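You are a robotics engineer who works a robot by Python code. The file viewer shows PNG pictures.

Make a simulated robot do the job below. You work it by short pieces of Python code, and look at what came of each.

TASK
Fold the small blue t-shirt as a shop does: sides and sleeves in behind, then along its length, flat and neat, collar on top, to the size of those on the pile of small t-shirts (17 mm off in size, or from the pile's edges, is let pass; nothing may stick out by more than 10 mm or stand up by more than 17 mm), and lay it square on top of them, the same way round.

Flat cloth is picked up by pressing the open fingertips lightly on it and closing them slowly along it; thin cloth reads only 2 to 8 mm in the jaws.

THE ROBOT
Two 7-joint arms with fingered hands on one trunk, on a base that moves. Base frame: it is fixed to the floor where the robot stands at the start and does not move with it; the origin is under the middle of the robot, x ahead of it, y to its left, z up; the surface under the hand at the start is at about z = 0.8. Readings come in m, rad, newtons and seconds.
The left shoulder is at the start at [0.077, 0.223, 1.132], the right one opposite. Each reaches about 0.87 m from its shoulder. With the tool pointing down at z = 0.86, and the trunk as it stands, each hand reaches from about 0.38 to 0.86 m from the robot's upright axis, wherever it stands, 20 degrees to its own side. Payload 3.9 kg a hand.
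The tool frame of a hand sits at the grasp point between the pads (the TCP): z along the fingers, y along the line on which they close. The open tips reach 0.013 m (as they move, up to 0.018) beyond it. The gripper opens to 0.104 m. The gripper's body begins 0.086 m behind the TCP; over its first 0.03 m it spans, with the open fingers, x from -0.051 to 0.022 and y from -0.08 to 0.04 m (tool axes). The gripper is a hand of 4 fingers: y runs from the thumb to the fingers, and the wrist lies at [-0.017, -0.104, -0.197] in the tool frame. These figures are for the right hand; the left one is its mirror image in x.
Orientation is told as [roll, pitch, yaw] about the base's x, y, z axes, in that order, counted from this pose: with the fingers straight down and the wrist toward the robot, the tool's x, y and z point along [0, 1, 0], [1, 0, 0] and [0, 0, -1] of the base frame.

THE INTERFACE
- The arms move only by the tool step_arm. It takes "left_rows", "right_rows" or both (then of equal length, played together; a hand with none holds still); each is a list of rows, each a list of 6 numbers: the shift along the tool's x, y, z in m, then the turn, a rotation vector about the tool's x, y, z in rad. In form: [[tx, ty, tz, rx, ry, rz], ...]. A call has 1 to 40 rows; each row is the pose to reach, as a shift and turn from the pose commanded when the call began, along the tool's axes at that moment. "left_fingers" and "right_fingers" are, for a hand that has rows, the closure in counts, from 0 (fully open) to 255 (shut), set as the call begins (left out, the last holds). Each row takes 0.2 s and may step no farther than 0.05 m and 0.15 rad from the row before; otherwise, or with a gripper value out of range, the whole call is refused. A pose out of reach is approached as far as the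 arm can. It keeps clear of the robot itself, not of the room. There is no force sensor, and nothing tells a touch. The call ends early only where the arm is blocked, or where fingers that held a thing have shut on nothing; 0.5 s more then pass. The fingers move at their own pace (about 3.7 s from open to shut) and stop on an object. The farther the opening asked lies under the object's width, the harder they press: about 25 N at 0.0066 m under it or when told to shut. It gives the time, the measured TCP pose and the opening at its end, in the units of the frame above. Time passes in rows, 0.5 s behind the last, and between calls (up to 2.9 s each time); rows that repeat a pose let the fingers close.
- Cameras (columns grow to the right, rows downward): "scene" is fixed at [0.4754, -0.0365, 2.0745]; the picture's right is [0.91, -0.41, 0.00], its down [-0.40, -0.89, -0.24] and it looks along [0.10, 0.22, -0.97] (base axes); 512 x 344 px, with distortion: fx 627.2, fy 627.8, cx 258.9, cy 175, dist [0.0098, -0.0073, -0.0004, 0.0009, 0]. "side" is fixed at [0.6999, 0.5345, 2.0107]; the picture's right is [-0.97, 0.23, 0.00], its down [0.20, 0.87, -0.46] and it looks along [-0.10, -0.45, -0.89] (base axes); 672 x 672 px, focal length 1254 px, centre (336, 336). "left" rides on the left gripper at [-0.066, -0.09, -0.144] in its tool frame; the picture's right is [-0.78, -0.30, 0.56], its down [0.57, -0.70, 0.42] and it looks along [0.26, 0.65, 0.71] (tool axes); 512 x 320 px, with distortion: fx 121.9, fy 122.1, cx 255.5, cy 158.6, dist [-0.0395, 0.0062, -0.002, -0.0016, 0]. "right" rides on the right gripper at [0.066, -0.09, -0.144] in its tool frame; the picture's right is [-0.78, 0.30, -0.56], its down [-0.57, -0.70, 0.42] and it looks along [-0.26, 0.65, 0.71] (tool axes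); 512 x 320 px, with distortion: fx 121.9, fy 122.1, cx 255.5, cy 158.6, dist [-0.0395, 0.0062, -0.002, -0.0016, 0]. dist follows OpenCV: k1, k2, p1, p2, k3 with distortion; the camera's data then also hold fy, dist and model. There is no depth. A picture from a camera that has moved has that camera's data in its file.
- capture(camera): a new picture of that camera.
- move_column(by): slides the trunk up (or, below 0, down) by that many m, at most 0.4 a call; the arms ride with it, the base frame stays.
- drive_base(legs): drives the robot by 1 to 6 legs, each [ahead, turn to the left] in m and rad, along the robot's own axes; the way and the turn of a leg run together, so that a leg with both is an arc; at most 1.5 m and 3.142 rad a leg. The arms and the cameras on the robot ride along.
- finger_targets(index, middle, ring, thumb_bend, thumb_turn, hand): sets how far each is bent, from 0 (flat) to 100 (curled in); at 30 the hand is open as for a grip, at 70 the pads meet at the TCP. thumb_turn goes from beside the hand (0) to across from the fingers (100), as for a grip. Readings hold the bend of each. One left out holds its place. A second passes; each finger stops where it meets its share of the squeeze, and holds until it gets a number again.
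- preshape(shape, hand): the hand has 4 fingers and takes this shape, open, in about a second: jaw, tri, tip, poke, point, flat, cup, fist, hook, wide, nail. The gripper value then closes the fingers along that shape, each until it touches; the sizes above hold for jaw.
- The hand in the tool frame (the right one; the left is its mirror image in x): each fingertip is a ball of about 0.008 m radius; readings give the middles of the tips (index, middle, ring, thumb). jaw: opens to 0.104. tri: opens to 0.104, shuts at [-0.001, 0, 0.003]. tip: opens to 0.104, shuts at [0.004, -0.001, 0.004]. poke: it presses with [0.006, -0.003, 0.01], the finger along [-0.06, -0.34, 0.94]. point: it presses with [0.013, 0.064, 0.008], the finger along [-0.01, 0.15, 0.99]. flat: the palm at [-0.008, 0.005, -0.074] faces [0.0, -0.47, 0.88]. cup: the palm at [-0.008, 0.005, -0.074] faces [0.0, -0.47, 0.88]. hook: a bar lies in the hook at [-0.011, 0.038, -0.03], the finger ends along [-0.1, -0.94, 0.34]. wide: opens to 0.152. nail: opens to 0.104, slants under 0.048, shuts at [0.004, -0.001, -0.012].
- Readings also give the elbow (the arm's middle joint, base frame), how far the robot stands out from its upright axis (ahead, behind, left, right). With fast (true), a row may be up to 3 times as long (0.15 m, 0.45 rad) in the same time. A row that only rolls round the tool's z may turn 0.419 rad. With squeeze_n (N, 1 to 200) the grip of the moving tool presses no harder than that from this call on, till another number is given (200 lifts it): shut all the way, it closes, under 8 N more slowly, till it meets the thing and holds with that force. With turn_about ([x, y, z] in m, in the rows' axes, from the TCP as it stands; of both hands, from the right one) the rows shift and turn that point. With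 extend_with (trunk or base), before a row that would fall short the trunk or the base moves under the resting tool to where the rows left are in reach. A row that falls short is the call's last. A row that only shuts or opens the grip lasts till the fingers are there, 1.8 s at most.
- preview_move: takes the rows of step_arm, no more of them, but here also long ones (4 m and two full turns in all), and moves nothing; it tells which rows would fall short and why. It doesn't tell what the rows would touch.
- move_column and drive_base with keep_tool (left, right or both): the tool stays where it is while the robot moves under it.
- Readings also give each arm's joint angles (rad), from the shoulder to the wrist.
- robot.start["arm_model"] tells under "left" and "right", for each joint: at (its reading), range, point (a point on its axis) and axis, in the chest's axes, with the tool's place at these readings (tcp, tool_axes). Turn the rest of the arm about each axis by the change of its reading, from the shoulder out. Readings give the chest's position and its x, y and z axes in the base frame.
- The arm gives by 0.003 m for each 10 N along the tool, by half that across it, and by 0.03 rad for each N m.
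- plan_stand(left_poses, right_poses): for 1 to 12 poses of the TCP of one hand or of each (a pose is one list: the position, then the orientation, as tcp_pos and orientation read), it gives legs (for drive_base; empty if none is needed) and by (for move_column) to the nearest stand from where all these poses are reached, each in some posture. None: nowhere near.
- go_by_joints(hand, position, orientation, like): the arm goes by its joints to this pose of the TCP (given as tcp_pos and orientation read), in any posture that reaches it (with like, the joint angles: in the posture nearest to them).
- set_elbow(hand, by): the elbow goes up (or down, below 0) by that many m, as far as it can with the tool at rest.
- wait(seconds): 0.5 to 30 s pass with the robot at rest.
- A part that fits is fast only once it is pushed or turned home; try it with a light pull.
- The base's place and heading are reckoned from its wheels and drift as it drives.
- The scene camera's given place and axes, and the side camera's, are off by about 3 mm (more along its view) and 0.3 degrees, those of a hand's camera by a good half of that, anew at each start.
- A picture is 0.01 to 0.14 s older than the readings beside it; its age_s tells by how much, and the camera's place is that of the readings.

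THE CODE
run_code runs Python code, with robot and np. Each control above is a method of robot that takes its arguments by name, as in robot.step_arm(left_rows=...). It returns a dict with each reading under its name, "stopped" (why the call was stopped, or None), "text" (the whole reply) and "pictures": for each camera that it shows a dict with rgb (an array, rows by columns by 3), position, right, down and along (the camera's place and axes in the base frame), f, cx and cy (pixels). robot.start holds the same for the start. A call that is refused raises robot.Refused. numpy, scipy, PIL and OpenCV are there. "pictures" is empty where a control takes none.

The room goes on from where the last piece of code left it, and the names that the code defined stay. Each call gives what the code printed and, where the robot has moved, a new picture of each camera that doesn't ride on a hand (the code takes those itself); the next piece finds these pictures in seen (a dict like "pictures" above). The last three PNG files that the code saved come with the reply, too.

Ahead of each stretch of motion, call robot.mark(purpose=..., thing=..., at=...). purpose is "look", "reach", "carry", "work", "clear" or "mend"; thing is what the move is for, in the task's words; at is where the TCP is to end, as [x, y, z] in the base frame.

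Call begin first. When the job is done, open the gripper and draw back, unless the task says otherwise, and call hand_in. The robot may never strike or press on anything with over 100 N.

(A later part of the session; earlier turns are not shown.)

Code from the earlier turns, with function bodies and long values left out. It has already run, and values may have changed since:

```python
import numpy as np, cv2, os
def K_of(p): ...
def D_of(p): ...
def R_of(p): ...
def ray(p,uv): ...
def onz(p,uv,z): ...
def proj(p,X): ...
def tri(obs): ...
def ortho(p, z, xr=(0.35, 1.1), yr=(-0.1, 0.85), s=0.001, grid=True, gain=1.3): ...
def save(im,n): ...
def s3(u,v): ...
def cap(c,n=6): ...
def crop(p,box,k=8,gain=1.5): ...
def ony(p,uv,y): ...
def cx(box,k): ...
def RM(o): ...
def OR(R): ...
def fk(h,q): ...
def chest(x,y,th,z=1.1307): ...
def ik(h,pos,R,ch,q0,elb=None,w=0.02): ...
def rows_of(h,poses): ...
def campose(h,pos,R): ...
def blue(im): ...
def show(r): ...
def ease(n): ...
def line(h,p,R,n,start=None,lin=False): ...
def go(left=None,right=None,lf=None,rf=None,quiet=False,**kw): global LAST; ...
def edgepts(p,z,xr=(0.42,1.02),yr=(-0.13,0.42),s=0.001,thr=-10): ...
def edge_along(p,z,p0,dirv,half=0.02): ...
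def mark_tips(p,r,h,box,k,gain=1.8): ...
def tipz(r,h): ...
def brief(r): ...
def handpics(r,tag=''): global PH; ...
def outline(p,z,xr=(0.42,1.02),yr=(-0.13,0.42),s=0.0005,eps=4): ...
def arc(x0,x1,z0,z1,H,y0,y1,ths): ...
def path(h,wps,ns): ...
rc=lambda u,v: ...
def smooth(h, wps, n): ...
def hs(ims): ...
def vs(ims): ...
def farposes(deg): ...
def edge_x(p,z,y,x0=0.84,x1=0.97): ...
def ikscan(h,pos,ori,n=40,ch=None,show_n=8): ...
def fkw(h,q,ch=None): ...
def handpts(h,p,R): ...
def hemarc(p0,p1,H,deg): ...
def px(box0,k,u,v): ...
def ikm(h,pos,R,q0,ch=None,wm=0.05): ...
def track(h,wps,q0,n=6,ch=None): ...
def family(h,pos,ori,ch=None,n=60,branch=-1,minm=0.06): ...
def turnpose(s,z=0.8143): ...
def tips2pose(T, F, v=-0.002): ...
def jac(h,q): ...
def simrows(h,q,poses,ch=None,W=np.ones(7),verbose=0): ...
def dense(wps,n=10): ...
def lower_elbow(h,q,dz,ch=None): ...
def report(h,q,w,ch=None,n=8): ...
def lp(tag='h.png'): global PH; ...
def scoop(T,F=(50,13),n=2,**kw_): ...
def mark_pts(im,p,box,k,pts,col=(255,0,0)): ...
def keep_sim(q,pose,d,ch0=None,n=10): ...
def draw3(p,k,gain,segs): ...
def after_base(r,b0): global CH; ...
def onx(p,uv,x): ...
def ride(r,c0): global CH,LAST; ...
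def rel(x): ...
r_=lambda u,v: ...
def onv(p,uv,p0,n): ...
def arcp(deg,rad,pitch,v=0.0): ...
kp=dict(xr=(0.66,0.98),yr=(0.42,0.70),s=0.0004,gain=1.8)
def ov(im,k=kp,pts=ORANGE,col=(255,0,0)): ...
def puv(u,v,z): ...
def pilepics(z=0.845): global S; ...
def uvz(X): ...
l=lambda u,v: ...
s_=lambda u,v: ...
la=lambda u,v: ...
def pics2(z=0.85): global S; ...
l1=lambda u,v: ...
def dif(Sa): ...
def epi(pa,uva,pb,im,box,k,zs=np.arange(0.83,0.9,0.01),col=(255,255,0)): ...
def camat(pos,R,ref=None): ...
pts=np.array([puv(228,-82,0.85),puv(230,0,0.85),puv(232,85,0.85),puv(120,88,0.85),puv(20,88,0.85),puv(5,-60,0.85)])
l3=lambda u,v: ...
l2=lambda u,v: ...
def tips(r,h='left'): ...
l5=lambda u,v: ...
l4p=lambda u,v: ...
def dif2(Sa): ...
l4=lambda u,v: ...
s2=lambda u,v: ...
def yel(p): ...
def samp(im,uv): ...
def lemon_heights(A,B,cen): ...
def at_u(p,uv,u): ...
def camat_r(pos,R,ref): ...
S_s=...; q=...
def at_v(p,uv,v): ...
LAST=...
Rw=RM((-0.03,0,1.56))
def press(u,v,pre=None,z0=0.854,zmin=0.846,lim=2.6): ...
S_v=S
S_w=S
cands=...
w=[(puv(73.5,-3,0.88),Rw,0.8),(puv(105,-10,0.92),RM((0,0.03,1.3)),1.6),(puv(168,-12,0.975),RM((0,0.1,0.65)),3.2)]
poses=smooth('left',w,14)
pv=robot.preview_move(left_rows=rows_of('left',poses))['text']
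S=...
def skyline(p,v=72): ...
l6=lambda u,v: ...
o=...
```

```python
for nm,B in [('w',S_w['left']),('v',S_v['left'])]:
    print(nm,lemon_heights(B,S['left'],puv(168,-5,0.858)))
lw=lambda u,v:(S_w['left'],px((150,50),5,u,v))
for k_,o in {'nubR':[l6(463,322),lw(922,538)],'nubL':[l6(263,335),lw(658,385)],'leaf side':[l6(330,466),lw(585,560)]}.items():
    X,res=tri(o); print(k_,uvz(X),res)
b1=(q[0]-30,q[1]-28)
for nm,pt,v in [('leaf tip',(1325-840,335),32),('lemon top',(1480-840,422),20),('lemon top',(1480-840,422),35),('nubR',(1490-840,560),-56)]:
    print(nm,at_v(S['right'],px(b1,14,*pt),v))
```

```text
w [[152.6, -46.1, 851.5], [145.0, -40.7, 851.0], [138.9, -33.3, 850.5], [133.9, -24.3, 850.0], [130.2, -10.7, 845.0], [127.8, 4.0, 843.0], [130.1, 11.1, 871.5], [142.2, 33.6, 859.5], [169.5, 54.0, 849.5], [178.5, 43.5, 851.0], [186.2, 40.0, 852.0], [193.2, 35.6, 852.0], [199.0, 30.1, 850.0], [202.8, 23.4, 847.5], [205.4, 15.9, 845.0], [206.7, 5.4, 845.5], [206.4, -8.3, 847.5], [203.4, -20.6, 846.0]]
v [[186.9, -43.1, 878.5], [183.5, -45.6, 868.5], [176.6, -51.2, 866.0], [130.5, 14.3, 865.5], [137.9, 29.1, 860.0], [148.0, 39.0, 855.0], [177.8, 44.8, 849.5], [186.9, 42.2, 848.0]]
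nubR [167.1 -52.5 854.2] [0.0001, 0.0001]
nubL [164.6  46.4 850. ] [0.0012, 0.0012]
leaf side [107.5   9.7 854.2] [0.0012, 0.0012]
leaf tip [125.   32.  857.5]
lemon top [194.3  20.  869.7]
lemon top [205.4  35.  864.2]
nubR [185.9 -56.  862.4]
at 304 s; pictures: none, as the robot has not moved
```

```python
wl=[(np.array([0.84,0.42,0.99]),RM((0,0.08,0.55)),1.0),(np.array([0.76,0.24,0.99]),RM((0,0.0,0.35)),2.3)]
pl=smooth('left',wl,12); o=simrows('left',LAST['left_joint angles'],pl); print(np.round(o[-1][0],2),o[-1][1],max(e[1] for _,e in o),min(e[2] for _,e in o))
pv=robot.preview_move(left_rows=rows_of('left',pl))['text']; print(pv)
if 'every row' in pv and max(e[1] for _,e in o)<0.49:
    robot.mark(purpose='clear',thing='small blue t-shirt',at=[0.76,0.24,0.99])
    r=go(left=pl,lf=0)
    S={c_:cap(c_,12) for c_ in ['scene','right']}
    save(crop(S['scene'],(225,0,375,90),10,1.6),'c.png')
```

```text
[ 0.71  0.59 -0.49  2.07  0.37 -1.98  1.1 ] [0.4717 0.425  0.9718] 0.4800200763571988 0.971764667932437
every row is in reach
left fingertips at the last pose, as now bent (base frame): [[0.833, 0.25, 0.998], [0.826, 0.274, 0.996], [0.817, 0.297, 1.0], [0.691, 0.214, 0.997]]
left tcp [0.7612 0.2384 0.9923] err mm [ 1.2 -1.6  2.3] ori [-0.002, -0.012, 0.347] open 0.1519 bend [14.0, 16.0, 12.0, 0.0, 96.0] elbow [0.473, 0.4281, 0.975]
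right tcp [ 0.6613 -0.0003  0.9389] err mm [ 1.3 -0.3 -1.1] ori [0.002, 0.026, 1.347] open 0.1037 bend [30.0, 30.0, 30.0, 29.0, 98.0] elbow [0.4501, -0.3681, 1.1981]
stopped None t 306.6 chest [0.1867, 0.0778, 1.1329] out [0.67, 0.24, 0.42, 0.52]
at 307 s; pictures: scene, side, c.png
```

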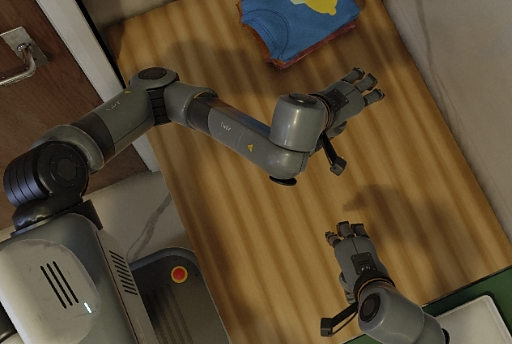

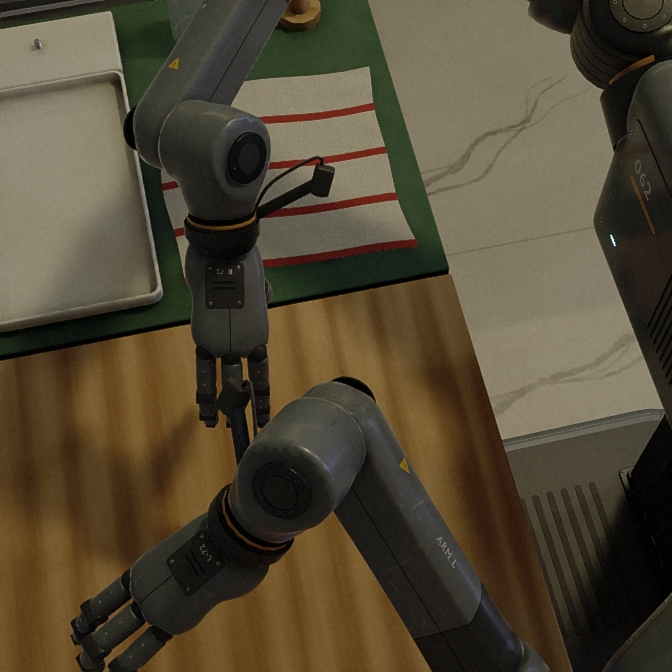

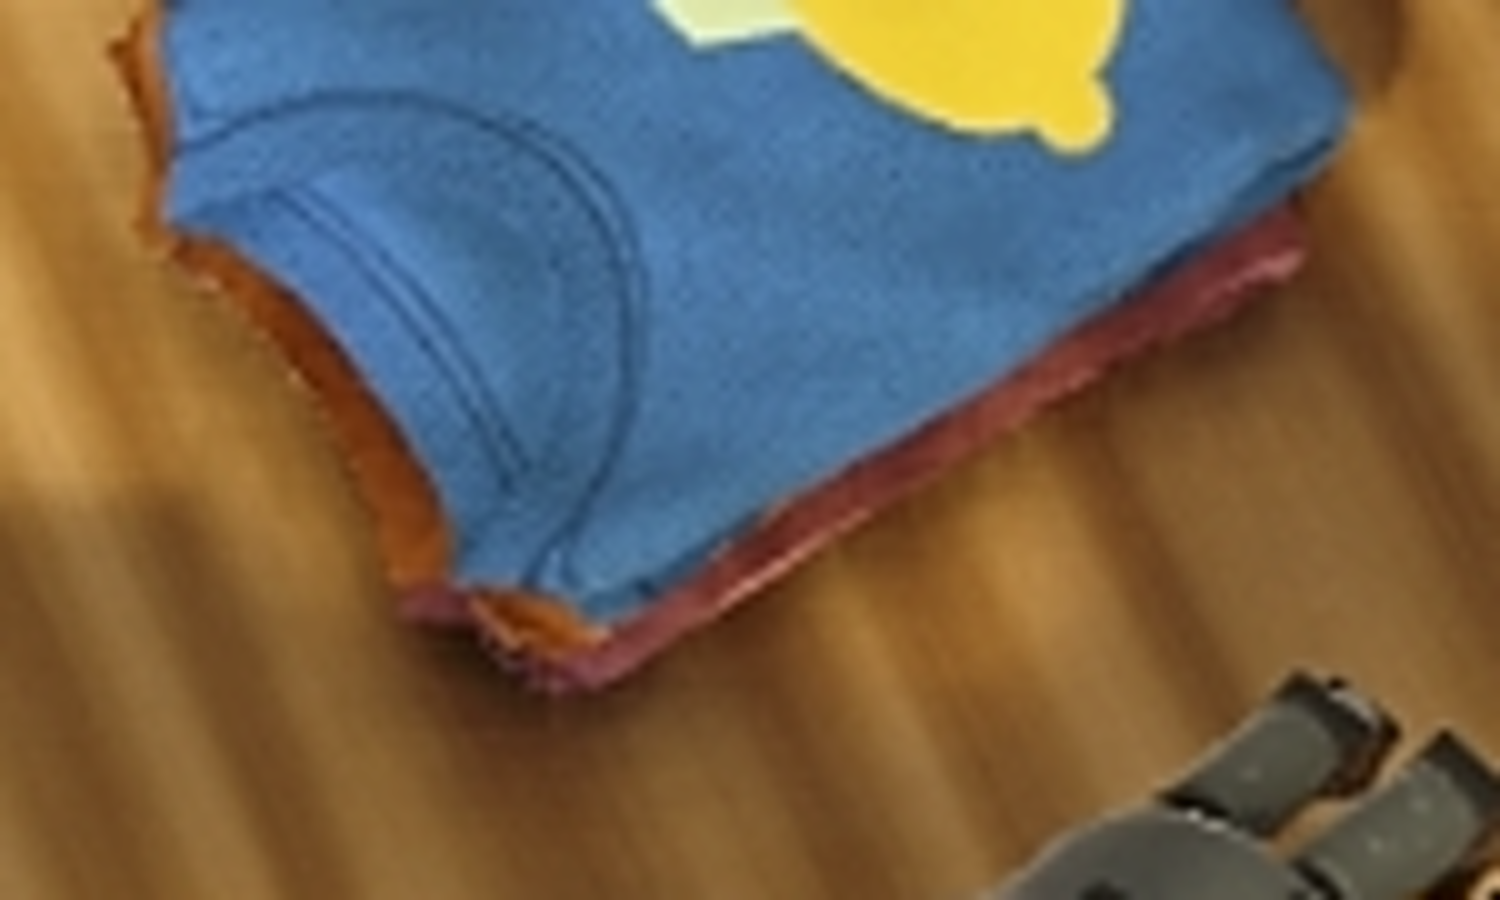

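Request:
hand_in()

```text
Handed in.
```

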